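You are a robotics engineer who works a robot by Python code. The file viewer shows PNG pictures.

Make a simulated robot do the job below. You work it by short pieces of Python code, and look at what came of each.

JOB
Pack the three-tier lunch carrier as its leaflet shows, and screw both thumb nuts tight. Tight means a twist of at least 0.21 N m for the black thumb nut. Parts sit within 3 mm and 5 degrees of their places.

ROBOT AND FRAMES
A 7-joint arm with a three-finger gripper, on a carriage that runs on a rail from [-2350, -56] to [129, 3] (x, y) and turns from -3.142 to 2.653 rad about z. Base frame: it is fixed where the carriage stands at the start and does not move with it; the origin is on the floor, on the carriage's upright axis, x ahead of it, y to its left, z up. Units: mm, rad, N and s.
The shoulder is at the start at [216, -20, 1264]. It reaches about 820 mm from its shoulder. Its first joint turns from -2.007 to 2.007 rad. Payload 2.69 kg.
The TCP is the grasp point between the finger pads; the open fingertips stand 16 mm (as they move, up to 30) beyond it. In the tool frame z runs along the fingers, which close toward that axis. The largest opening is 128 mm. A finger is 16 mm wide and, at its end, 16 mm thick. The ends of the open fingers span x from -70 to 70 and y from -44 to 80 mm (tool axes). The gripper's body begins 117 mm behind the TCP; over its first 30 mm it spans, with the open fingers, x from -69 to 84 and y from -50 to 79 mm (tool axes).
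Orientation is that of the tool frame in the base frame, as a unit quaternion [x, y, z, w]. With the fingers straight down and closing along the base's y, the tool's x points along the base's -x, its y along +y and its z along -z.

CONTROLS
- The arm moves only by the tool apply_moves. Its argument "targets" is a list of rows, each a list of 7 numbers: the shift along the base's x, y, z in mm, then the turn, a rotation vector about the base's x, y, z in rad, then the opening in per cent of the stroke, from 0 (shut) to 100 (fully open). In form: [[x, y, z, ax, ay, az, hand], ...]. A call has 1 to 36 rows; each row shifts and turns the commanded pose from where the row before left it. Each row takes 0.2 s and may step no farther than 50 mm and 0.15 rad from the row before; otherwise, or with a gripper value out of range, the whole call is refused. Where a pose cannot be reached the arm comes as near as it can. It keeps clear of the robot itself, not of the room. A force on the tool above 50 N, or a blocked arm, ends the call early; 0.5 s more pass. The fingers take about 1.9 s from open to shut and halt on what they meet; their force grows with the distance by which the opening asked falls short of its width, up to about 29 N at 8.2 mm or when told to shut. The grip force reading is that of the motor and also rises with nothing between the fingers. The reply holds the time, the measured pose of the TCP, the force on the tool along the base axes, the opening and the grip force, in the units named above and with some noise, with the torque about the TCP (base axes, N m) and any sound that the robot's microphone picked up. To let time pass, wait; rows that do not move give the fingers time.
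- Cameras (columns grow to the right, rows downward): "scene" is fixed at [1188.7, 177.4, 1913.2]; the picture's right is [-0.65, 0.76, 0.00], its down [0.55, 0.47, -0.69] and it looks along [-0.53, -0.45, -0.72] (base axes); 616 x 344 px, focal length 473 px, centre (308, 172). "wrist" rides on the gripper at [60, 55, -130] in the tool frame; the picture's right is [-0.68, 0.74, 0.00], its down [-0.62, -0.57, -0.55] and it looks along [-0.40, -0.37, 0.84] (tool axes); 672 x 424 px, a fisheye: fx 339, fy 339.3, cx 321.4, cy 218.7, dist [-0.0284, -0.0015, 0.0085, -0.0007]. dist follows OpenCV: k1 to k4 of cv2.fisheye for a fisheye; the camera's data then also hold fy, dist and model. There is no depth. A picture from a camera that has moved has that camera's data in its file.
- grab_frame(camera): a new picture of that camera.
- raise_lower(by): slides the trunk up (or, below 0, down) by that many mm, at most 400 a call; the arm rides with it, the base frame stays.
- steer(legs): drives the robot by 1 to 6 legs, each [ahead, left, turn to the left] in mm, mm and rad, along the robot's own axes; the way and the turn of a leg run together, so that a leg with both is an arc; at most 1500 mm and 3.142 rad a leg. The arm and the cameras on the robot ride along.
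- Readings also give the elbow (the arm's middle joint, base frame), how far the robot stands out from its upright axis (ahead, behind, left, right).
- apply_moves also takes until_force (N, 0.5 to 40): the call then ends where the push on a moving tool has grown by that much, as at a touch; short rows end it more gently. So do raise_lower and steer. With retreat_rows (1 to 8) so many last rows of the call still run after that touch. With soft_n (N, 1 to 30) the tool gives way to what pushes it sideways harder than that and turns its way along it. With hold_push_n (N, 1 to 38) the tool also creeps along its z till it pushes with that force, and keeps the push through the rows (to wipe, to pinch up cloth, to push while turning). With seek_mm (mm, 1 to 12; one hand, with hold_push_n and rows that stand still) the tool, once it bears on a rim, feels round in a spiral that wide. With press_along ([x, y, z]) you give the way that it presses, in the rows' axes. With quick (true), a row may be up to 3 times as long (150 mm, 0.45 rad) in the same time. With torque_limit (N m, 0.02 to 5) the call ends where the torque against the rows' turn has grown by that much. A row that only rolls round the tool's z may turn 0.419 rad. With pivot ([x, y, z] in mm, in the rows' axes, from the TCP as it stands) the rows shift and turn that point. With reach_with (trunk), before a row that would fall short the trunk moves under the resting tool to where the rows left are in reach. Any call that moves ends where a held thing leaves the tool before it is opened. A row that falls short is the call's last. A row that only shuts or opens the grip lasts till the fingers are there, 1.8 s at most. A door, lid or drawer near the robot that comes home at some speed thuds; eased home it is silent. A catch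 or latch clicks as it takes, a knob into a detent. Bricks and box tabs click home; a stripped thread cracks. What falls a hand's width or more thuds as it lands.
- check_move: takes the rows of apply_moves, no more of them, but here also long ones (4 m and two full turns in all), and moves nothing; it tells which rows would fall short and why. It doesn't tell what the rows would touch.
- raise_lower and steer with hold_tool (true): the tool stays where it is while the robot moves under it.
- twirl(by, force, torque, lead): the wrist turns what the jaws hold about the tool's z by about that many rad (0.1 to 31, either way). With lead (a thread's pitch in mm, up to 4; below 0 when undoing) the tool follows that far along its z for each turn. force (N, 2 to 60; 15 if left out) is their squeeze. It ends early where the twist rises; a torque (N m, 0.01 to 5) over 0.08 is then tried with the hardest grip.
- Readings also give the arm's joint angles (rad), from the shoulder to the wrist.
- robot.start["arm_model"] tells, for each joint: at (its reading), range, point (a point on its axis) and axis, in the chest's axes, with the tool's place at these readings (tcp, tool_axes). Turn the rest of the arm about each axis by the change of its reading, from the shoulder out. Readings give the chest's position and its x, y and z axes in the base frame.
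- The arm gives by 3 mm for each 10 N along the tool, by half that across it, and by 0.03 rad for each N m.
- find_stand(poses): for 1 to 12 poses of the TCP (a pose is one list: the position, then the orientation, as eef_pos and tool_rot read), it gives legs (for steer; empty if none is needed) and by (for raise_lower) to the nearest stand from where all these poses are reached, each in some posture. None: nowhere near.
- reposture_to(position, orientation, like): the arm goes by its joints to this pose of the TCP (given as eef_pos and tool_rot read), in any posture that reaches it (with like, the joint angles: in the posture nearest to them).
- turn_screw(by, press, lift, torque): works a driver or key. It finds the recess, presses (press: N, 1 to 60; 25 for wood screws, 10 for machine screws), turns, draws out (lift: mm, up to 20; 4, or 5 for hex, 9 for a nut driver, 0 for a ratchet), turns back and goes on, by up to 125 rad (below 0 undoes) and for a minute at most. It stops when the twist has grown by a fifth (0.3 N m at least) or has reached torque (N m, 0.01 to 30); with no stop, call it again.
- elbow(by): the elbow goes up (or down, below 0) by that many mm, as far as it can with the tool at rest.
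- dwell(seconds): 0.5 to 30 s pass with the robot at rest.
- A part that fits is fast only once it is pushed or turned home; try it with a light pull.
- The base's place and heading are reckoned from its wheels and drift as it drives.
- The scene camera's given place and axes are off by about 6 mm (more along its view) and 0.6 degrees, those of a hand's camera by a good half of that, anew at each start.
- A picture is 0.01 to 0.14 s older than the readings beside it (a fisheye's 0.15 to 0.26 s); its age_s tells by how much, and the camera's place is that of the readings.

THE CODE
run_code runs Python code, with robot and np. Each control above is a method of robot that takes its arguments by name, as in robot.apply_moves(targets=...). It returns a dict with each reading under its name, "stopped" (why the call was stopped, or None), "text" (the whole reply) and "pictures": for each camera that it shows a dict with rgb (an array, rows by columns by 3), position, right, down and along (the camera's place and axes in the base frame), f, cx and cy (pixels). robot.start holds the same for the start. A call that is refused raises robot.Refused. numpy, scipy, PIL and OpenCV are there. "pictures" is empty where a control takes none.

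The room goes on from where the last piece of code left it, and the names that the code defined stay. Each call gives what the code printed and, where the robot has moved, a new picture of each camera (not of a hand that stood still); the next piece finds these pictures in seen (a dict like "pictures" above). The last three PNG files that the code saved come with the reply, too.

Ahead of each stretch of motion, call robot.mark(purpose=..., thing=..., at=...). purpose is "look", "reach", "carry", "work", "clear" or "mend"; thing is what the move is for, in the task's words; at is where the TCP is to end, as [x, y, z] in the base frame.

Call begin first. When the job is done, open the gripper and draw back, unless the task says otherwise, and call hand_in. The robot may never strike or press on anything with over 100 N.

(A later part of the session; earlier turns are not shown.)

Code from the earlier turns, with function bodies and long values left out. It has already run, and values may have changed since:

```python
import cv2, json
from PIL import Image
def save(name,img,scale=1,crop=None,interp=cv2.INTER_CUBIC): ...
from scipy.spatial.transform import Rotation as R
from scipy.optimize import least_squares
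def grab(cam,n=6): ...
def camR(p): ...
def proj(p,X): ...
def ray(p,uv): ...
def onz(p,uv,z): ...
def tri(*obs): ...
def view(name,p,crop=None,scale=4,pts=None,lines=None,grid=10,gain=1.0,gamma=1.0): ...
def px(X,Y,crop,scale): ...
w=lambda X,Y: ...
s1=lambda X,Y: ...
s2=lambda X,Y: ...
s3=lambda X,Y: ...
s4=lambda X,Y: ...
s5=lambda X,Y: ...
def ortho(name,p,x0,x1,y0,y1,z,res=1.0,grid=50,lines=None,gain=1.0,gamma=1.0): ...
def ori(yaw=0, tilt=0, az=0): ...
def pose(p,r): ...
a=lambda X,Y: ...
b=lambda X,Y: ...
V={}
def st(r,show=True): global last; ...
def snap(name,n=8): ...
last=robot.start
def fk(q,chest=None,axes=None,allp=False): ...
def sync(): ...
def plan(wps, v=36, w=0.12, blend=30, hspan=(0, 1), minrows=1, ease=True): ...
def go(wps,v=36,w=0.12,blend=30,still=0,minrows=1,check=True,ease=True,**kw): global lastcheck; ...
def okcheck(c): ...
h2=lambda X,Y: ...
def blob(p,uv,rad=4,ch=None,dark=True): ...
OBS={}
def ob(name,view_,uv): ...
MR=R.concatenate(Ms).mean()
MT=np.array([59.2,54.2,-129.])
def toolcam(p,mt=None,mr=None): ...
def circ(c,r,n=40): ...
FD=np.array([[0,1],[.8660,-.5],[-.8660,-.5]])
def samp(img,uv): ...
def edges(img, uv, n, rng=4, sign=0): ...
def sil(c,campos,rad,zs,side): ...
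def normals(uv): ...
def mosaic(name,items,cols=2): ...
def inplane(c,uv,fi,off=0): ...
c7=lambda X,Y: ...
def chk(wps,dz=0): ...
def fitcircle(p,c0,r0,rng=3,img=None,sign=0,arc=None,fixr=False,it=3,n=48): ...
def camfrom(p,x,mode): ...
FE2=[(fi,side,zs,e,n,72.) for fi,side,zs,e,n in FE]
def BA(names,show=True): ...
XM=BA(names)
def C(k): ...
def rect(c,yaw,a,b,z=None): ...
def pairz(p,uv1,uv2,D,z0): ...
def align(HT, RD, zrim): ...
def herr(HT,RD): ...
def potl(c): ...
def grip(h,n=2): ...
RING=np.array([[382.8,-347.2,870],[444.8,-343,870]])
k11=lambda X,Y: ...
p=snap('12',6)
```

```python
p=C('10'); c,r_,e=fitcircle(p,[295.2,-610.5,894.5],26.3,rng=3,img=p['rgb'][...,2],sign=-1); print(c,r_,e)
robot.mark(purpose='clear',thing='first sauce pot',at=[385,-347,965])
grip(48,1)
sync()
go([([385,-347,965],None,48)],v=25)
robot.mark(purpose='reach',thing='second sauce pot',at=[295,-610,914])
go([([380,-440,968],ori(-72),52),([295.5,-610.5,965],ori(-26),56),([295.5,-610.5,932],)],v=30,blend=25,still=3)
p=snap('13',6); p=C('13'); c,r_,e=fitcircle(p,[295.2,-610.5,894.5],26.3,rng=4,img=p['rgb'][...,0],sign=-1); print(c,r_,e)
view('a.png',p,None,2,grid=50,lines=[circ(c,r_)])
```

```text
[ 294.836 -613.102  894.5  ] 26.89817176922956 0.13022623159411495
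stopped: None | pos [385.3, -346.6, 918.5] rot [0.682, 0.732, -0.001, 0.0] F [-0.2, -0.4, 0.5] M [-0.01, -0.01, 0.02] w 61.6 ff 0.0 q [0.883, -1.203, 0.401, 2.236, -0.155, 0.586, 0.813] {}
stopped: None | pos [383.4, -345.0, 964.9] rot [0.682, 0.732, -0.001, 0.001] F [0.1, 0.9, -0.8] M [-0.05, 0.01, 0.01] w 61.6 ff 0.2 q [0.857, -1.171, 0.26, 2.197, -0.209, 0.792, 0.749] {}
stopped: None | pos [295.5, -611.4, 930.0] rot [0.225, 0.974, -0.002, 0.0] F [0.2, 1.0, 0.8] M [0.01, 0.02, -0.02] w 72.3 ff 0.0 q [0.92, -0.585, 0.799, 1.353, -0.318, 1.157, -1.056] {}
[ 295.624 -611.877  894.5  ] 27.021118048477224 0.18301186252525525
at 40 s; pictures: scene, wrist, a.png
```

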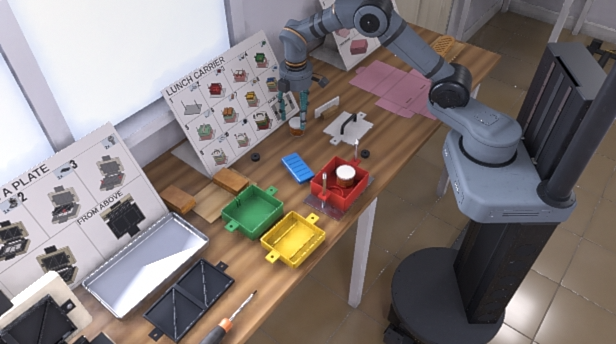

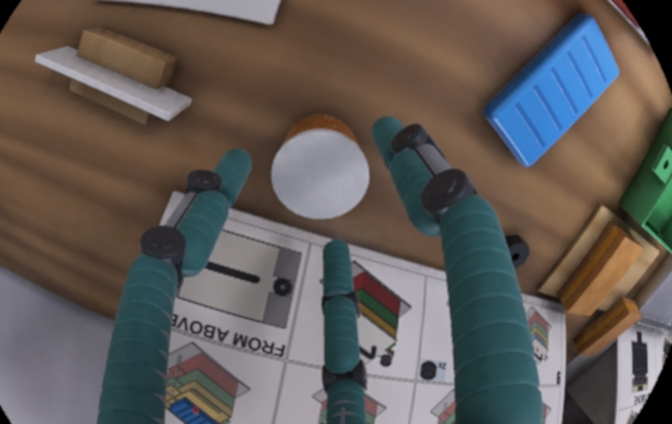

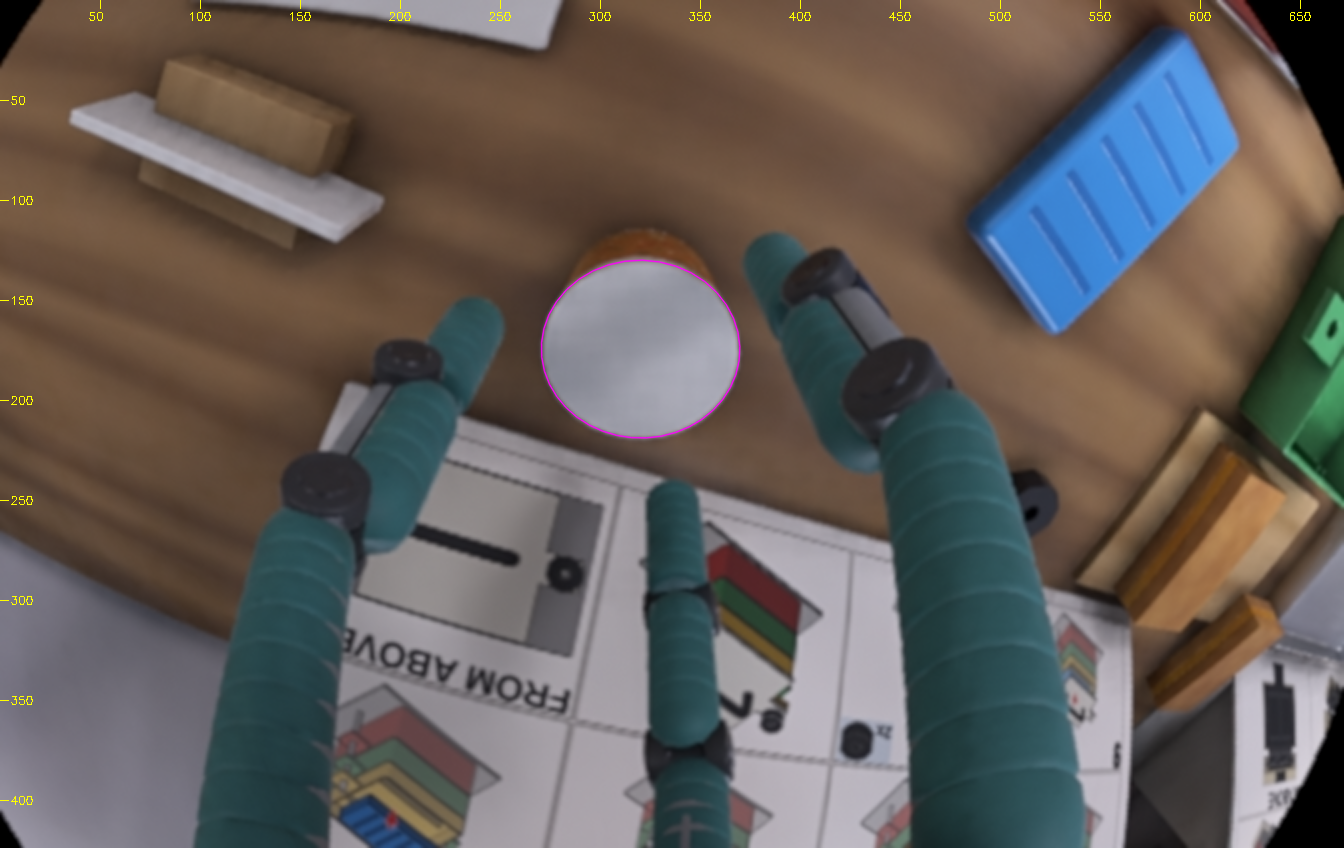

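```python
sync()
go([([295.6,-611.8,914.5],ori(-26),50)],v=8,still=1)
grip(30)
p=snap('14',4); p=C('14'); c,r_,e=fitcircle(p,[295.6,-611.8,894.5],27,rng=3,img=p['rgb'][...,0],sign=-1); print(c,r_,e); zpick=last['eef_pos'][2]
assert last['gripper_width']>50.5
robot.mark(purpose='carry',thing='second sauce pot',at=[446,-342,936])
sync()
go([([296,-610,965],),([430,-440,992],),([446,-342,990],ori(-26)),([446,-342,950],)],v=26,blend=25,still=3)
p=snap('15',8); p=C('15'); RING=np.array([[384.5,-346.3,870],[446.4,-341.8,870]])
view('a.png',p,(100,0,600,330),2.8,lines=[circ(x,27.6) for x in RING]+[circ([*p['tcp'][:2],870],5)],grid=50)
```

```text
stopped: None | pos [296.2, -610.2, 914.7] rot [0.226, 0.974, -0.002, 0.0] F [-0.2, -0.1, 0.1] M [0.0, -0.02, 0.05] w 64.4 ff 0.1 q [0.922, -0.592, 0.829, 1.367, -0.302, 1.108, -1.035] {}
stopped: None | pos [296.0, -610.2, 914.7] rot [0.227, 0.974, 0.003, 0.003] F [0.4, 0.2, 0.7] M [0.01, 0.01, 0.03] w 52.2 ff 28.1 q [0.923, -0.586, 0.833, 1.36, -0.293, 1.115, -1.049] {}
[ 296.472 -611.188  894.5  ] 26.89480077924502 0.0810946886296584
stopped: None | pos [447.7, -343.2, 949.3] rot [0.222, 0.975, 0.001, -0.003] F [-0.3, 0.5, -0.2] M [-0.02, -0.04, 0.03] w 52.2 ff 28.9 q [0.817, -1.225, 0.435, 1.979, -0.222, 0.855, -0.232] {}
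at 46 s; pictures: scene, wrist, a.png
```

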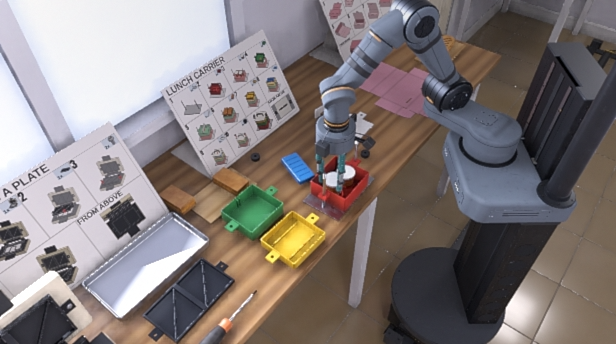

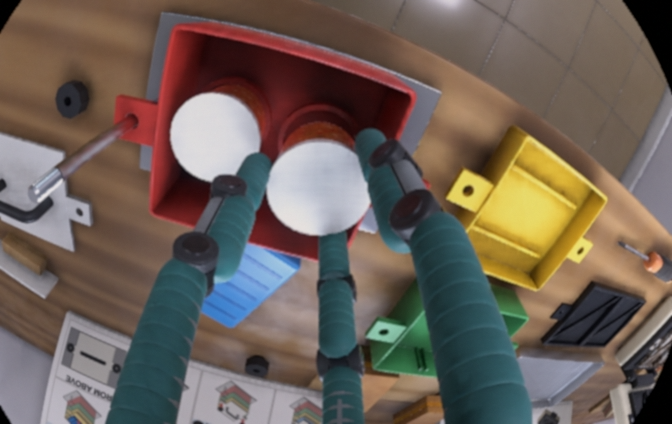

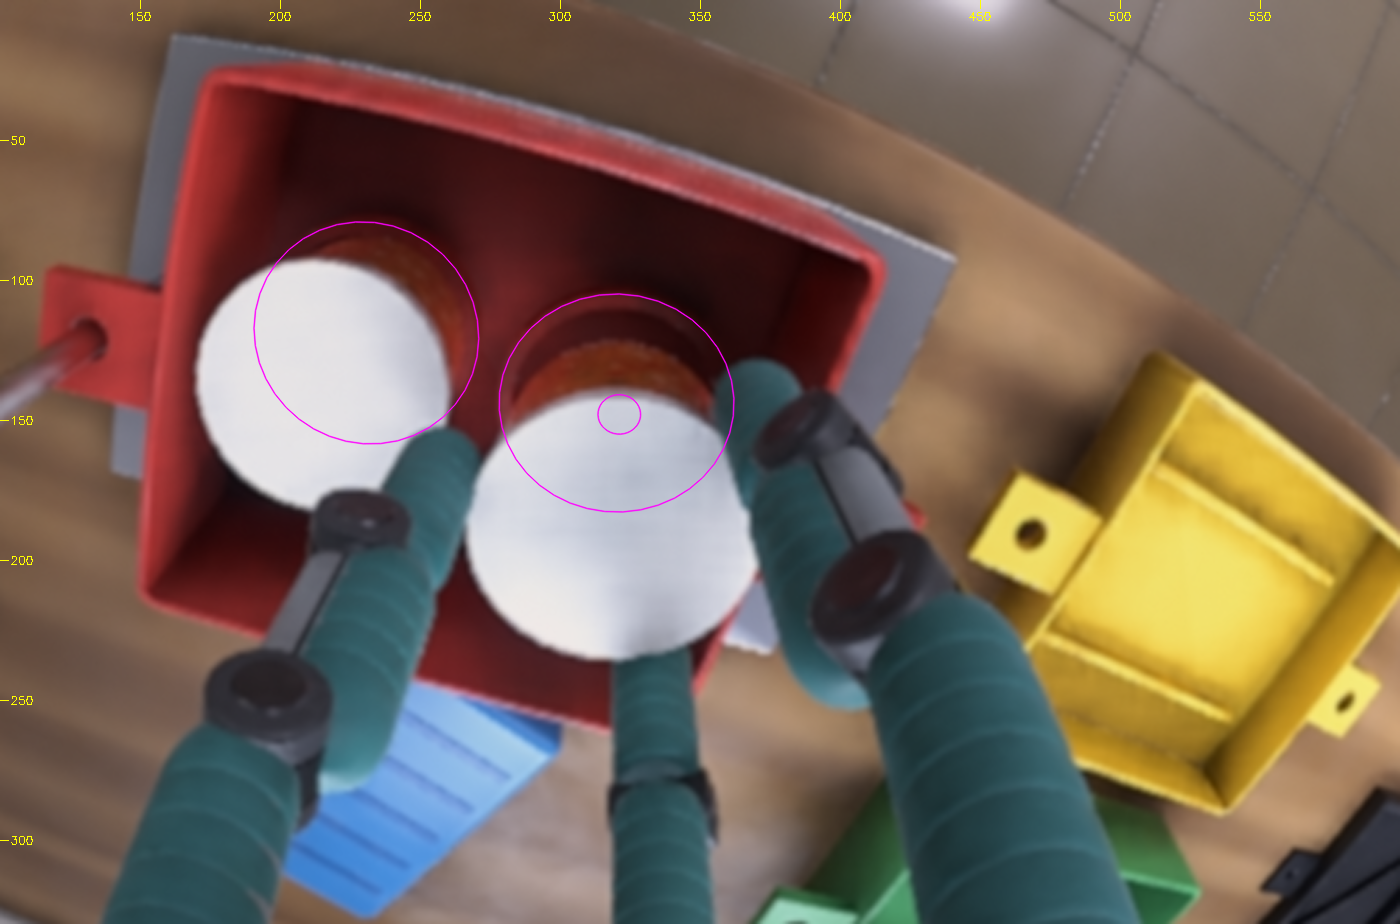

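```python
p=C('15')
for z in (904,906.7):
    print(fitcircle(p,[385,-346.5,z],27,rng=3,img=p['rgb'][...,1],sign=-1,arc=[(100,290)]))
print(fitcircle(p,[446.4,-341.8,870],27.6,rng=2.5,img=p['rgb'][...,0],sign=-1,arc=[(45,190)],fixr=True))
print(fitcircle(p,[446.4,-341.8,870],24,rng=2.5,img=p['rgb'][...,0],sign=1,arc=[(55,170)],fixr=True))
print(pairz(p,k11(140,603),k11(888,262),176,909),onz(p,k11(205,72),910.5))
ax=lambda p,z:p['tcp']+p['rot'].apply([0,0,1])*(p['tcp'][2]-z)
view('a.png',p,(260,85,380,175),10,lines=[circ(ax(p,949.3-64.7),22.5),circ([446.4,-341.8,870],24)],gamma=0.6)
```

```text
(array([ 384.255, -347.869,  904.   ]), np.float64(27.415475938779903), np.float64(0.08115770593081884))
(array([ 384.796, -346.633,  906.7  ]), np.float64(26.995866684900385), np.float64(0.07973696308332912))
(array([ 446.262, -341.381,  870.   ]), np.float64(27.600033546764205), np.float64(0.13620321911054667))
(array([ 445.917, -341.718,  870.   ]), np.float64(23.999997994071393), np.float64(0.0552732956824169))
[[ 355.075 -409.317  911.664]
 [ 475.274 -280.755  911.664]] [[ 345.909 -290.705  910.5  ]]
at 46 s; pictures: a.png
```

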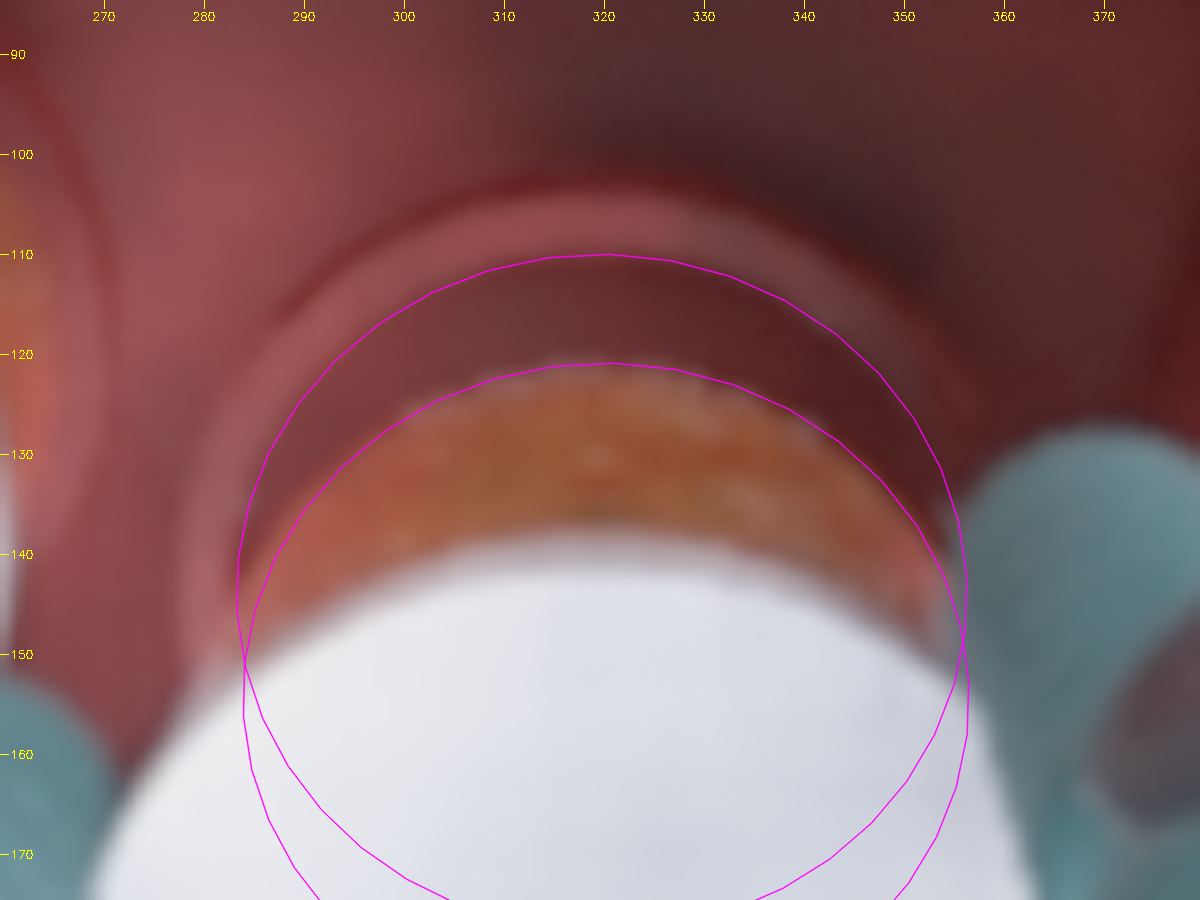

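```python
sync()
go([([446.1,-342.0,944],ori(-26)),([446.1,-342.0,926],)],v=2,blend=1,ease=False,until_force=2.5)
st(robot.dwell(seconds=0.5)); print(last['mean force'])
p=snap('16',6); p=C('16')
print(fitcircle(p,[385,-346.5,906.7],27,rng=3,img=p['rgb'][...,1],sign=-1,arc=[(100,290)]))
print(fitcircle(p,[446.4,-341.8,870],27.6,rng=2.5,img=p['rgb'][...,0],sign=-1,arc=[(45,190)],fixr=True),ax(p,870))
view('a.png',p,(260,85,380,175),10,gamma=0.6)
```

```text
stopped: stopped in row 9: the force on the tool changed by as much as was asked; the commanded pose now lies on the row's line, as far along as the tool got | pos [445.7, -342.4, 939.0] rot [0.226, 0.974, -0.001, -0.001] F [-0.2, 0.5, 0.6] M [0.0, 0.03, 0.0] w 52.2 ff 28.5 q [0.829, -1.246, 0.452, 2.014, -0.208, 0.785, -0.19] {}
stopped: None | pos [445.4, -342.8, 939.1] rot [0.226, 0.974, -0.001, -0.001] F [0.5, 0.1, 0.2] M [0.0, 0.03, -0.02] w 52.2 ff 28.7 q [0.831, -1.246, 0.45, 2.014, -0.206, 0.785, -0.194] {}
[-0.28, -0.06, 0.29]
(array([ 384.078, -349.717,  906.7  ]), np.float64(26.751331583231988), np.float64(0.11331706371893446))
(array([ 447.543, -343.353,  870.   ]), np.float64(27.599997509869464), np.float64(0.25619232731125763)) [ 445.234 -342.903  870.   ]
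at 49 s; pictures: scene, wrist, a.png
```

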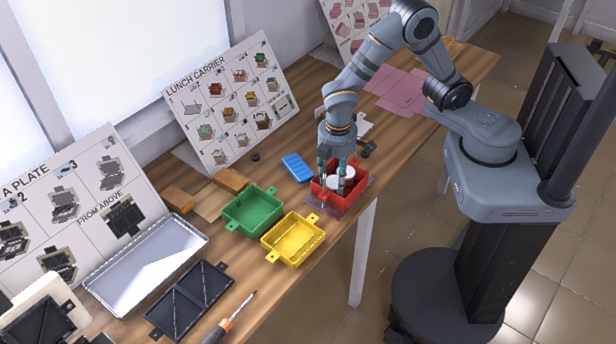

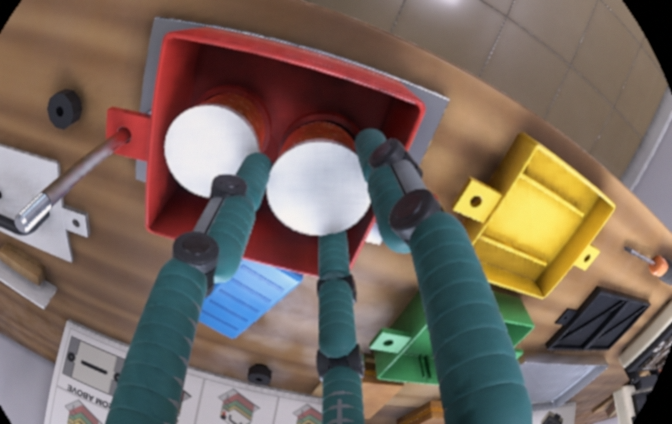

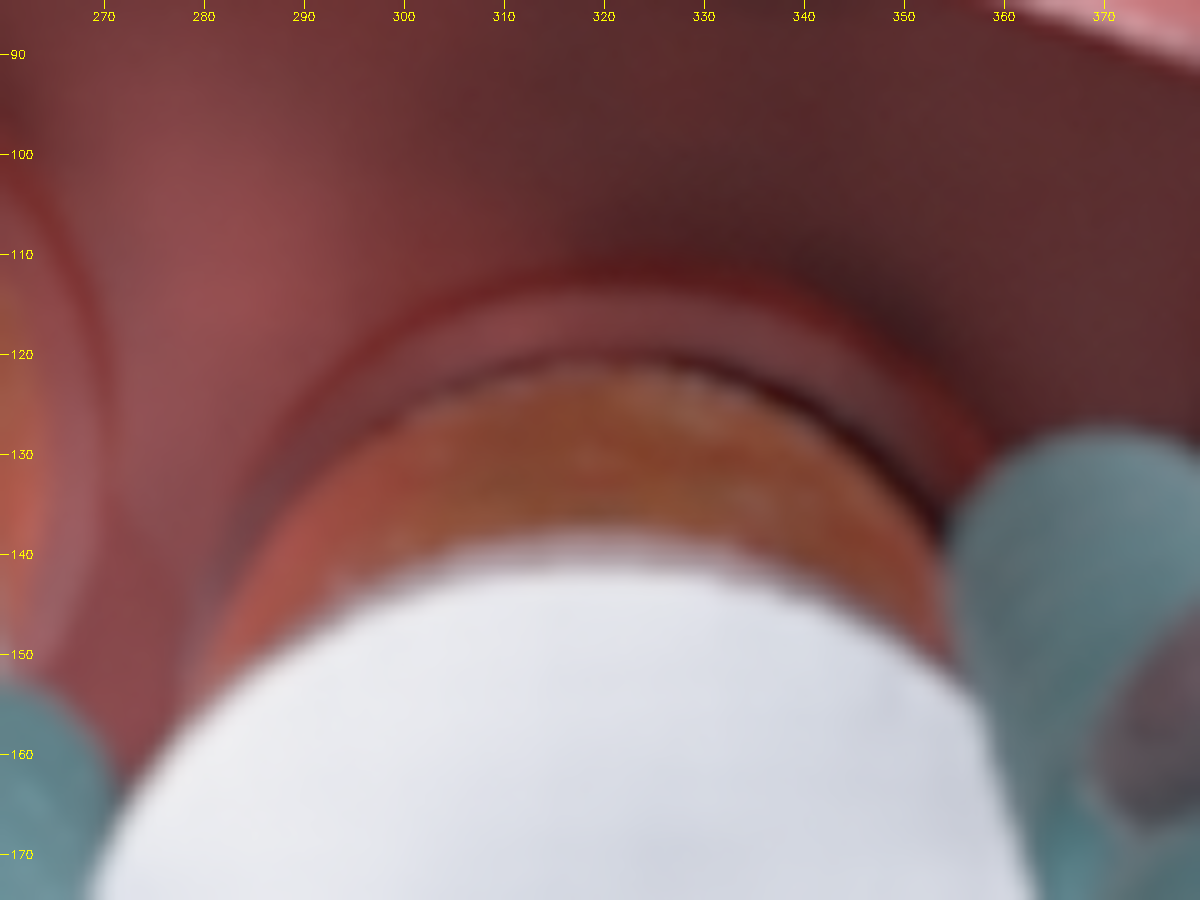

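```python
def seg(a,b,n=14): return np.linspace(a,b,n)
def fitrect(p,c0,yaw0,a,b,parts,img,sign=-1,rng=4,free=(0,1,2,3),it=3,show=True):
    # parts: list of (side,t0,t1); side 0:+x 1:+y 2:-x 3:-y ; params x,y,z,yaw,a,b
    x=np.array([*c0,yaw0,a,b],float); N={0:(1,0),1:(0,1),2:(-1,0),3:(0,-1)}
    def pts(x,out=0):
        Rz=R.from_euler('z',x[3],degrees=True); L=[]
        for s,t0,t1 in parts:
            t=np.linspace(t0,t1,max(4,int(abs(t1-t0)/3))); n=N[s]
            q=np.c_[np.full(len(t),n[0]*(x[4]/2+out)),t,0*t] if n[0] else np.c_[t,np.full(len(t),n[1]*(x[5]/2+out)),0*t]
            L.append(proj(p,Rz.apply(q)+x[:3]))
        return L
    free=list(free)
    for i in range(it):
        L=pts(x); n=np.vstack([normals(l) for l in L]); uv=np.vstack(L); n*=np.sign((n*(np.vstack(pts(x,.1))-uv)).sum(1))[:,None]
        e,g=edges(img,uv,n,rng if i==0 else min(rng,2),sign); ok=g>0
        def res(y):
            z=x.copy(); z[free]=y; return ((np.vstack(pts(z))-e)*n).sum(1)[ok]
        s=least_squares(res,x[free],loss='soft_l1',f_scale=.3); x[free]=s.x
    if show: print(x,'res',round(float(np.median(np.abs(s.fun))),2),ok.mean().round(2))
    return x
for k in ['15','16']:
  for p in (C(k),V[k]):
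    red=p['rgb'][...,0]-p['rgb'][...,1]
    x=fitrect(p,[415.2,-345,857],4,200,124,[(1,-90,90),(2,15,55),(0,20,55)],p['rgb'][...,2]-p['rgb'][...,0],free=(0,1,3))
    x=fitrect(p,[415.2,-345,910.5],4,131,122,[(2,-55,-18),(2,18,55),(3,-58,-42),(0,25,55)],red,free=(0,1,3))
    print(fitcircle(p,[385,-346.5,906.7],27,rng=7,img=p['rgb'][...,1],sign=-1,arc=[(100,290)]))
p=C('16'); view('a.png',p,(100,0,600,330),2.8,grid=50)
```

```text
[ 414.13  -343.915  857.       4.144  200.     124.   ] res 0.26 1.0
[ 414.855 -345.189  910.5      3.782  131.     122.   ] res 0.23 1.0
(array([ 384.79 , -346.637,  906.7  ]), np.float64(26.991770386159146), np.float64(0.08039966149925881))
[ 412.774 -345.118  857.       3.763  200.     124.   ] res 0.27 1.0
[ 413.557 -345.803  910.5      3.577  131.     122.   ] res 0.16 1.0
(array([ 383.355, -347.636,  906.7  ]), np.float64(26.833232227237705), np.float64(0.07715497134632265))
[ 414.396 -346.033  857.       4.194  200.     124.   ] res 0.28 1.0
[ 414.257 -345.569  910.5      3.948  131.     122.   ] res 0.03 0.67
(array([ 384.81 , -350.022,  906.7  ]), np.float64(27.422128564983336), np.float64(0.042706437531023766))
[ 413.605 -343.965  857.       3.682  200.     124.   ] res 0.16 1.0
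[ 413.841 -345.499  910.5      3.551  131.     122.   ] res 0.06 0.77
(array([ 383.682, -346.991,  906.7  ]), np.float64(27.047280464802785), np.float64(0.048055130552743464))
at 49 s; pictures: a.png
```

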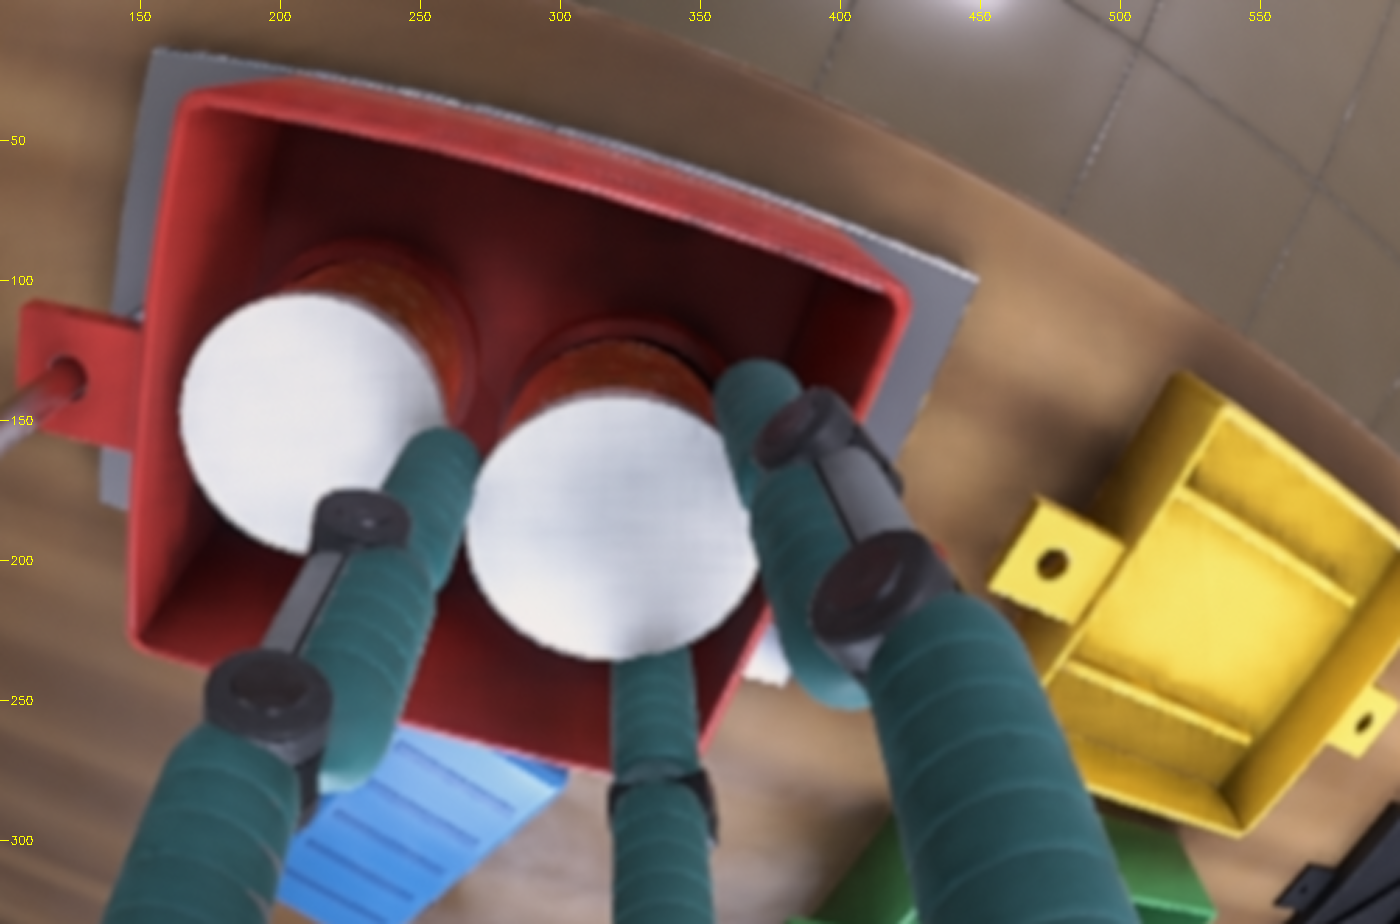

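```python
LM={'n1':([244.6,-370.3,867.8],3.2,None),'n2':([478.3,-626.9,867.2],3.2,None),'Lh1':([88,-495.4,856],4.7,None),'Lh2':([251.7,-484.8,856],4.7,None),'Gh1':([563.6,-476.2,888],4.7,1)}
LM['Gh2']=(onz(C('9'),h2(1243,375),888)[0],4.7,1); LM['Yh1']=(tri((C('9'),h2(985,60)),(C('16'),(476,201)))[0],4.7,1); LM['Yh2']=(tri((C('9'),h2(1260,98)),(C('16'),(587,258)))[0],4.7,1)
VIS={'n1':'1 2 2b 3 4 5 10 15 16','n2':'1 3 4 10 11 12 15 16','Lh1':'1 2 2b 3 6 7 8 9 11','Lh2':'1 2 2b 3 4 5 8 9 11 12 15 16','Gh1':'1 2 2b 3 6 7 8 9 11 12 15 16','Gh2':'2 2b 6 7 8 9','Yh1':'9 15 16 3','Yh2':'1 6 7 8 9 15 16'}
for n,(X,r_,ch) in LM.items():
    for k in VIS[n].split():
        p=V[k]; uv=proj(p,X)[0]; rad=np.linalg.norm(proj(p,circ(X,r_))-uv,axis=1).max()+2.5
        g=p['rgb'].mean(2) if ch is None else p['rgb'][...,ch]; g=cv2.GaussianBlur(g,(0,0),rad/3)-cv2.GaussianBlur(g,(0,0),rad/1.5); u0,v0=np.round(uv).astype(int); w_=g[v0-3:v0+4,u0-3:u0+4]; j,i=np.unravel_index(w_.argmin(),w_.shape)
        ob(n,k,blob(p,(u0-3+i,v0-3+j),rad,ch))
def BA(names,mode,fing=True,extra=False):
    X0=np.array([tri(*[(V[k],uv) for k,uv in OBS[n].items()])[0] for n in names]); ks=sorted({k for n in names for k in OBS[n]})
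    def res(x):
        Cc={k:camfrom(V[k],x,mode) for k in ks}; out=[]
        for i,n in enumerate(names):
            for k,uv in OBS[n].items(): out+=list((proj(Cc[k],x[8+3*i:11+3*i])[0]-uv)/0.4)
        mt=MT+x[:3]; c=toolcam(V['3'],mt,R.from_rotvec(x[3:6])*MR); o2=[]
        for fi,side,zs,e,n,r_ in FE2: o2.append(np.median(((proj(c,sil((r_+x[7])*FD[fi],mt,8+x[6],zs,side))-e)*n).sum(1))/0.6*fing)
        res.parts=(np.array(out),np.array(o2))
        return np.r_[out,o2,x[:3]/2.5,x[3:6]/.005,x[6]/.3,x[7]/.4]
    s_=least_squares(res,np.r_[np.zeros(8),X0.ravel()],loss='soft_l1',x_scale='jac'); res(s_.x)
    print(mode,'cost',round(s_.cost,1),s_.x[:3],s_.x[3:6]*1000,s_.x[6:8],np.sqrt(np.mean(res.parts[0]**2))*.4)
    for i,n in enumerate(names): print('  ',n,s_.x[8+3*i:11+3*i])
    return s_.x[:6]
names=list(LM)+['Rh1','Rh2','pot1','pot2']
Xe=BA(names,'eef'); Xc=BA(names,'cam',fing=False)
for k in V:
    p=V[k]; print(k,p['rot'].inv().apply(p['position']-p['tcp']),(p['rot'].inv()*R.from_matrix(camR(p).T)*MR.inv()).as_rotvec()*1000)
```

```text
eef cost 206.6 [ 0.19   0.967 -0.075] [ 1.562 -1.201 -6.782] [-0.077 -0.046] 1.4255455830015988
   n1 [ 245.715 -370.586  867.598]
   n2 [ 479.747 -627.611  867.94 ]
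   Lh1 [  88.947 -496.574  855.07 ]
   Lh2 [ 253.138 -485.488  855.25 ]
   Gh1 [ 563.994 -476.172  888.714]
   Gh2 [ 732.745 -474.477  885.273]
   Yh1 [ 560.257 -329.704  870.968]
   Yh2 [ 721.316 -328.795  875.723]
   Rh1 [  31.932 -346.88   900.191]
   Rh2 [ 196.589 -345.633  901.213]
   pot1 [ 319.608 -504.877  895.204]
   pot2 [ 296.052 -610.868  894.59 ]
cam cost 210.5 [-1.235 -0.463  0.009] [ 2.561  2.698 -3.391] [-0.  0.] 1.433370681396406
   n1 [ 244.529 -371.25   867.531]
   n2 [ 477.339 -628.823  867.   ]
   Lh1 [  86.958 -496.022  856.082]
   Lh2 [ 251.195 -486.341  855.209]
   Gh1 [ 562.292 -478.109  888.346]
   Gh2 [ 720.78  -471.258  893.618]
   Yh1 [ 558.292 -331.553  871.923]
   Yh2 [ 720.625 -331.397  874.526]
   Rh1 [  31.846 -345.955  903.834]
   Rh2 [ 195.587 -345.618  902.529]
   pot1 [ 317.446 -504.736  896.172]
   pot2 [ 294.185 -612.043  894.526]
0 [  59.008   54.082 -127.5  ] [ 0.932  0.576 -0.847]
1 [  58.636   53.304 -128.938] [-1.101 -1.548 -1.946]
2 [  59.751   55.264 -130.31 ] [0.417 0.615 0.954]
2b [  59.725   55.128 -130.324] [-0.248  0.358  1.839]
3 [  60.491   54.652 -129.202] [-0.717 -2.39   0.598]
4 [  60.59    55.871 -130.8  ] [2.556 0.273 0.215]
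5 [  60.87    54.572 -129.856] [ 0.793 -1.945  2.001]
6 [  60.042   54.019 -128.152] [ 0.002 -2.284  1.168]
7 [  58.204   55.312 -129.253] [ 0.912 -1.555  1.547]
8 [  59.      54.481 -128.945] [2.072 0.786 1.337]
9 [  59.541   55.006 -130.035] [-0.001 -1.193  1.221]
10 [  59.64    54.739 -129.239] [1.046 0.4   1.034]
11 [  58.151   55.268 -129.96 ] [-0.974  0.02   1.659]
12 [  57.753   53.838 -128.758] [ 0.545 -1.479  2.707]
13 [  59.552   54.493 -130.467] [-1.355 -1.056  2.123]
14 [  57.831   54.757 -129.869] [ 1.716 -0.038 -0.372]
15 [  59.058   52.979 -129.198] [-0.688  2.63   0.024]
16 [  60.942   55.882 -127.843] [-1.317 -1.31   2.224]
at 49 s; pictures: none, as the robot has not moved
```

```python
XC=np.array([-0.6,0.6,0,0.003,0.002,-0.005])
def C(k):
    a=camfrom(V[k],XM,'eef'); b=camfrom(V[k],XM,'cam'); q=dict(a)
    for n in ['position','right','down','along']: q[n]=(a[n]+b[n])/2
    q['rot']=R.from_matrix(camR(q).T)*(R.from_rotvec(XM[3:6])*MR).inv(); q['eef']=a['tcp']; q['eefrot']=a['rot']; q['tcp']=q['position']-q['rot'].apply(MT+XM[:3]); return q
robot.mark(purpose='clear',thing='second sauce pot',at=[445,-343,975])
grip(46,2)
p=snap('17',6); p=C('17')
for z in (906.7,910,914):
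  print(fitcircle(p,[384.5,-348,z],27,rng=5,img=p['rgb'][...,1],sign=-1,arc=[(100,290)]),fitcircle(p,onz(p,proj(p,[446,-343,906.7]),z)[0],27,rng=5,img=p['rgb'][...,1],sign=-1))
view('a.png',p,(100,0,600,330),2.8,grid=50,gamma=0.7)
```

```text
stopped: None | pos [445.2, -342.9, 939.1] rot [0.227, 0.974, -0.001, -0.001] F [-0.4, 0.6, 0.0] M [0.02, 0.0, -0.01] w 58.9 ff 0.1 q [0.831, -1.244, 0.45, 2.014, -0.206, 0.785, -0.194] {}
(array([ 384.317, -348.406,  906.7  ]), np.float64(27.42396028862704), np.float64(0.05616533136454649)) (array([ 447.757, -343.949,  906.7  ]), np.float64(27.188343443712878), np.float64(0.0646121496712766))
(array([ 384.976, -346.713,  910.   ]), np.float64(26.86271774196282), np.float64(0.041061828673264245)) (array([ 447.122, -342.344,  910.   ]), np.float64(26.633158580981554), np.float64(0.05934568494293302))
(array([ 387.543, -345.96 ,  914.   ]), np.float64(28.13979038076964), np.float64(0.20612896040584516)) (array([ 446.345, -340.4  ,  914.   ]), np.float64(25.956959490073242), np.float64(0.06045237563227346))
at 50 s; pictures: scene, wrist, a.png
```

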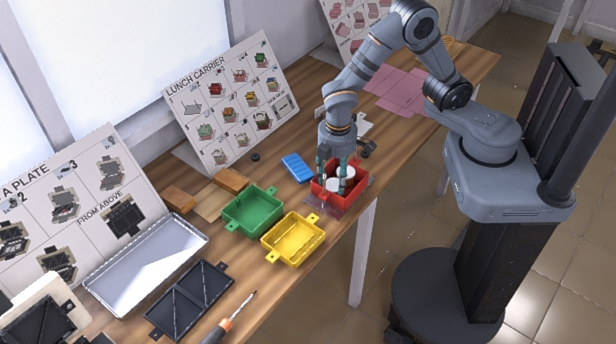

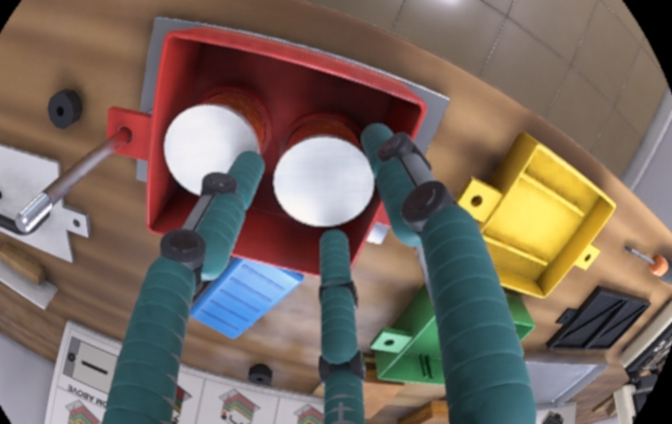

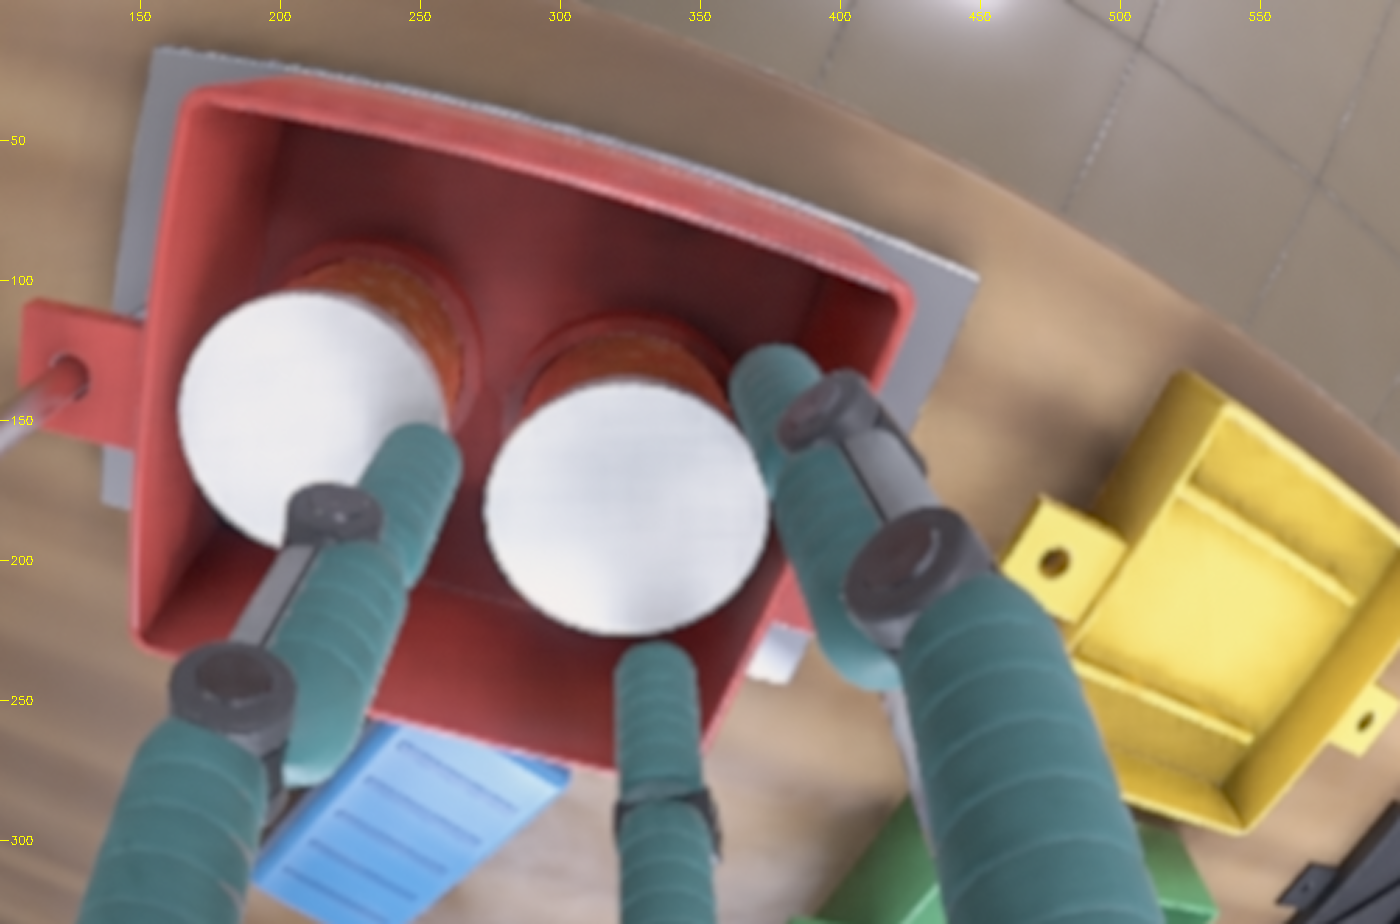

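```python
mosaic('a.png',[(C('9'),(445,110,645,345),3.6,dict(grid=20)),(C('1'),(335,55,535,290),3.6,dict(grid=20))])
i1=ortho(None,C('1'),520,820,-770,-380,888.5,0.42,20); i2=ortho(None,C('9'),520,820,-770,-380,888.5,0.42,20)
Image.fromarray(np.hstack([i1,i2])).save('b.png')
```

```text
at 50 s; pictures: a.png, b.png
```

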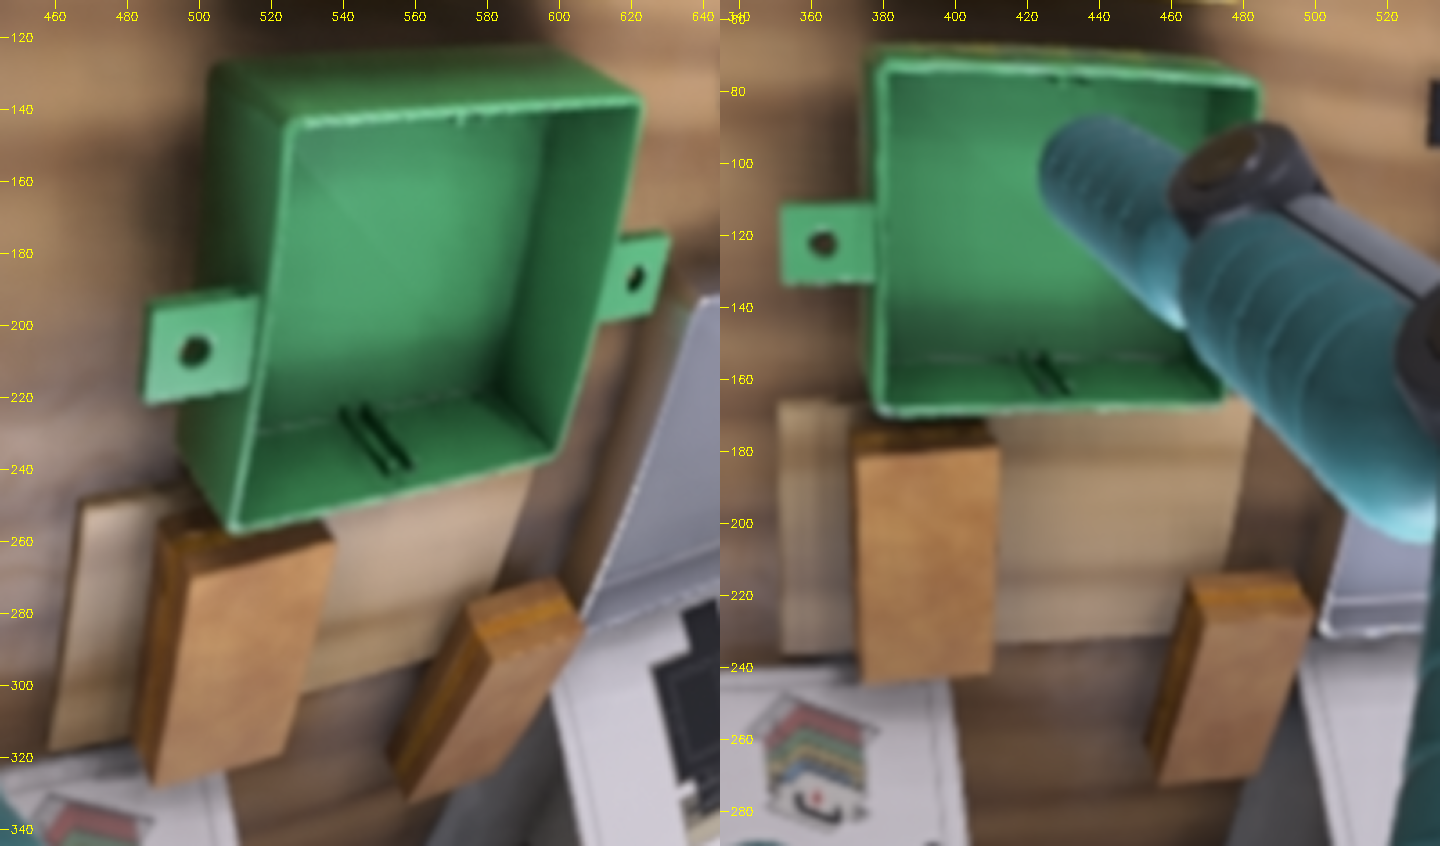

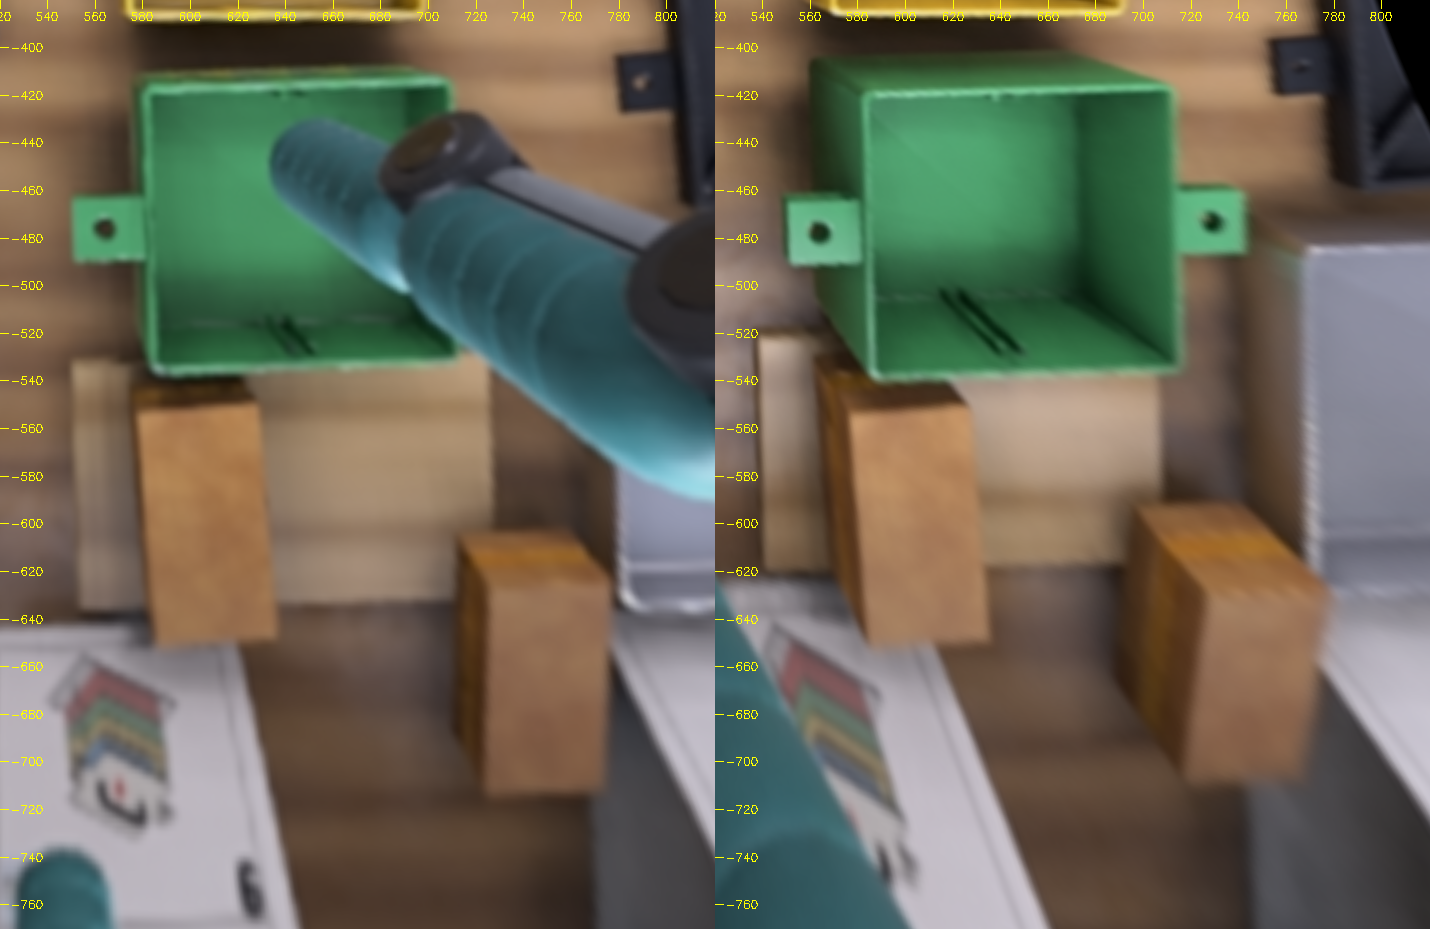

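```python
sync()
go([([445,-343,968],None,46)],v=20,still=2)
p=snap('18',4); p=C('18')
print(fitcircle(p,[384.5,-348,907],27,rng=5,img=p['rgb'][...,1],sign=-1),fitcircle(p,[446,-343,907],27,rng=5,img=p['rgb'][...,1],sign=-1))
view('b.png',p,(100,0,600,300),2.5,grid=50,gamma=0.7)
robot.mark(purpose='reach',thing='green tier',at=[626,-413,893])
go([([462,-428,968],ori(-8),30),([626,-413,965],ori(61.3),16),([626,-413,932],)],v=30,w=0.14,blend=25,still=3)
p=snap('19',8); p=C('19'); view('a.png',p,None,2,grid=50,lines=[rect([646,-475.5,888.5],1.3,131,122)])
```

```text
stopped: None | pos [443.9, -341.4, 966.3] rot [0.226, 0.974, -0.001, 0.0] F [0.0, 0.8, -0.6] M [0.0, 0.03, 0.02] w 58.9 ff 0.0 q [0.812, -1.222, 0.374, 1.993, -0.239, 0.902, -0.23] {}
(array([ 384.138, -348.274,  907.   ]), np.float64(27.022952869887582), np.float64(0.0821250374220508)) (array([ 447.144, -343.695,  907.   ]), np.float64(26.97954907358589), np.float64(0.08111143368316576))
stopped: None | pos [626.0, -409.0, 931.8] rot [-0.51, 0.86, 0.001, 0.003] F [-0.4, 0.0, 0.8] M [0.03, 0.01, -0.01] w 19.7 ff 0.0 q [0.387, -0.756, 0.874, 1.196, -0.344, 1.26, -1.916] {}
at 54 s; pictures: scene, wrist, b.png, a.png
```

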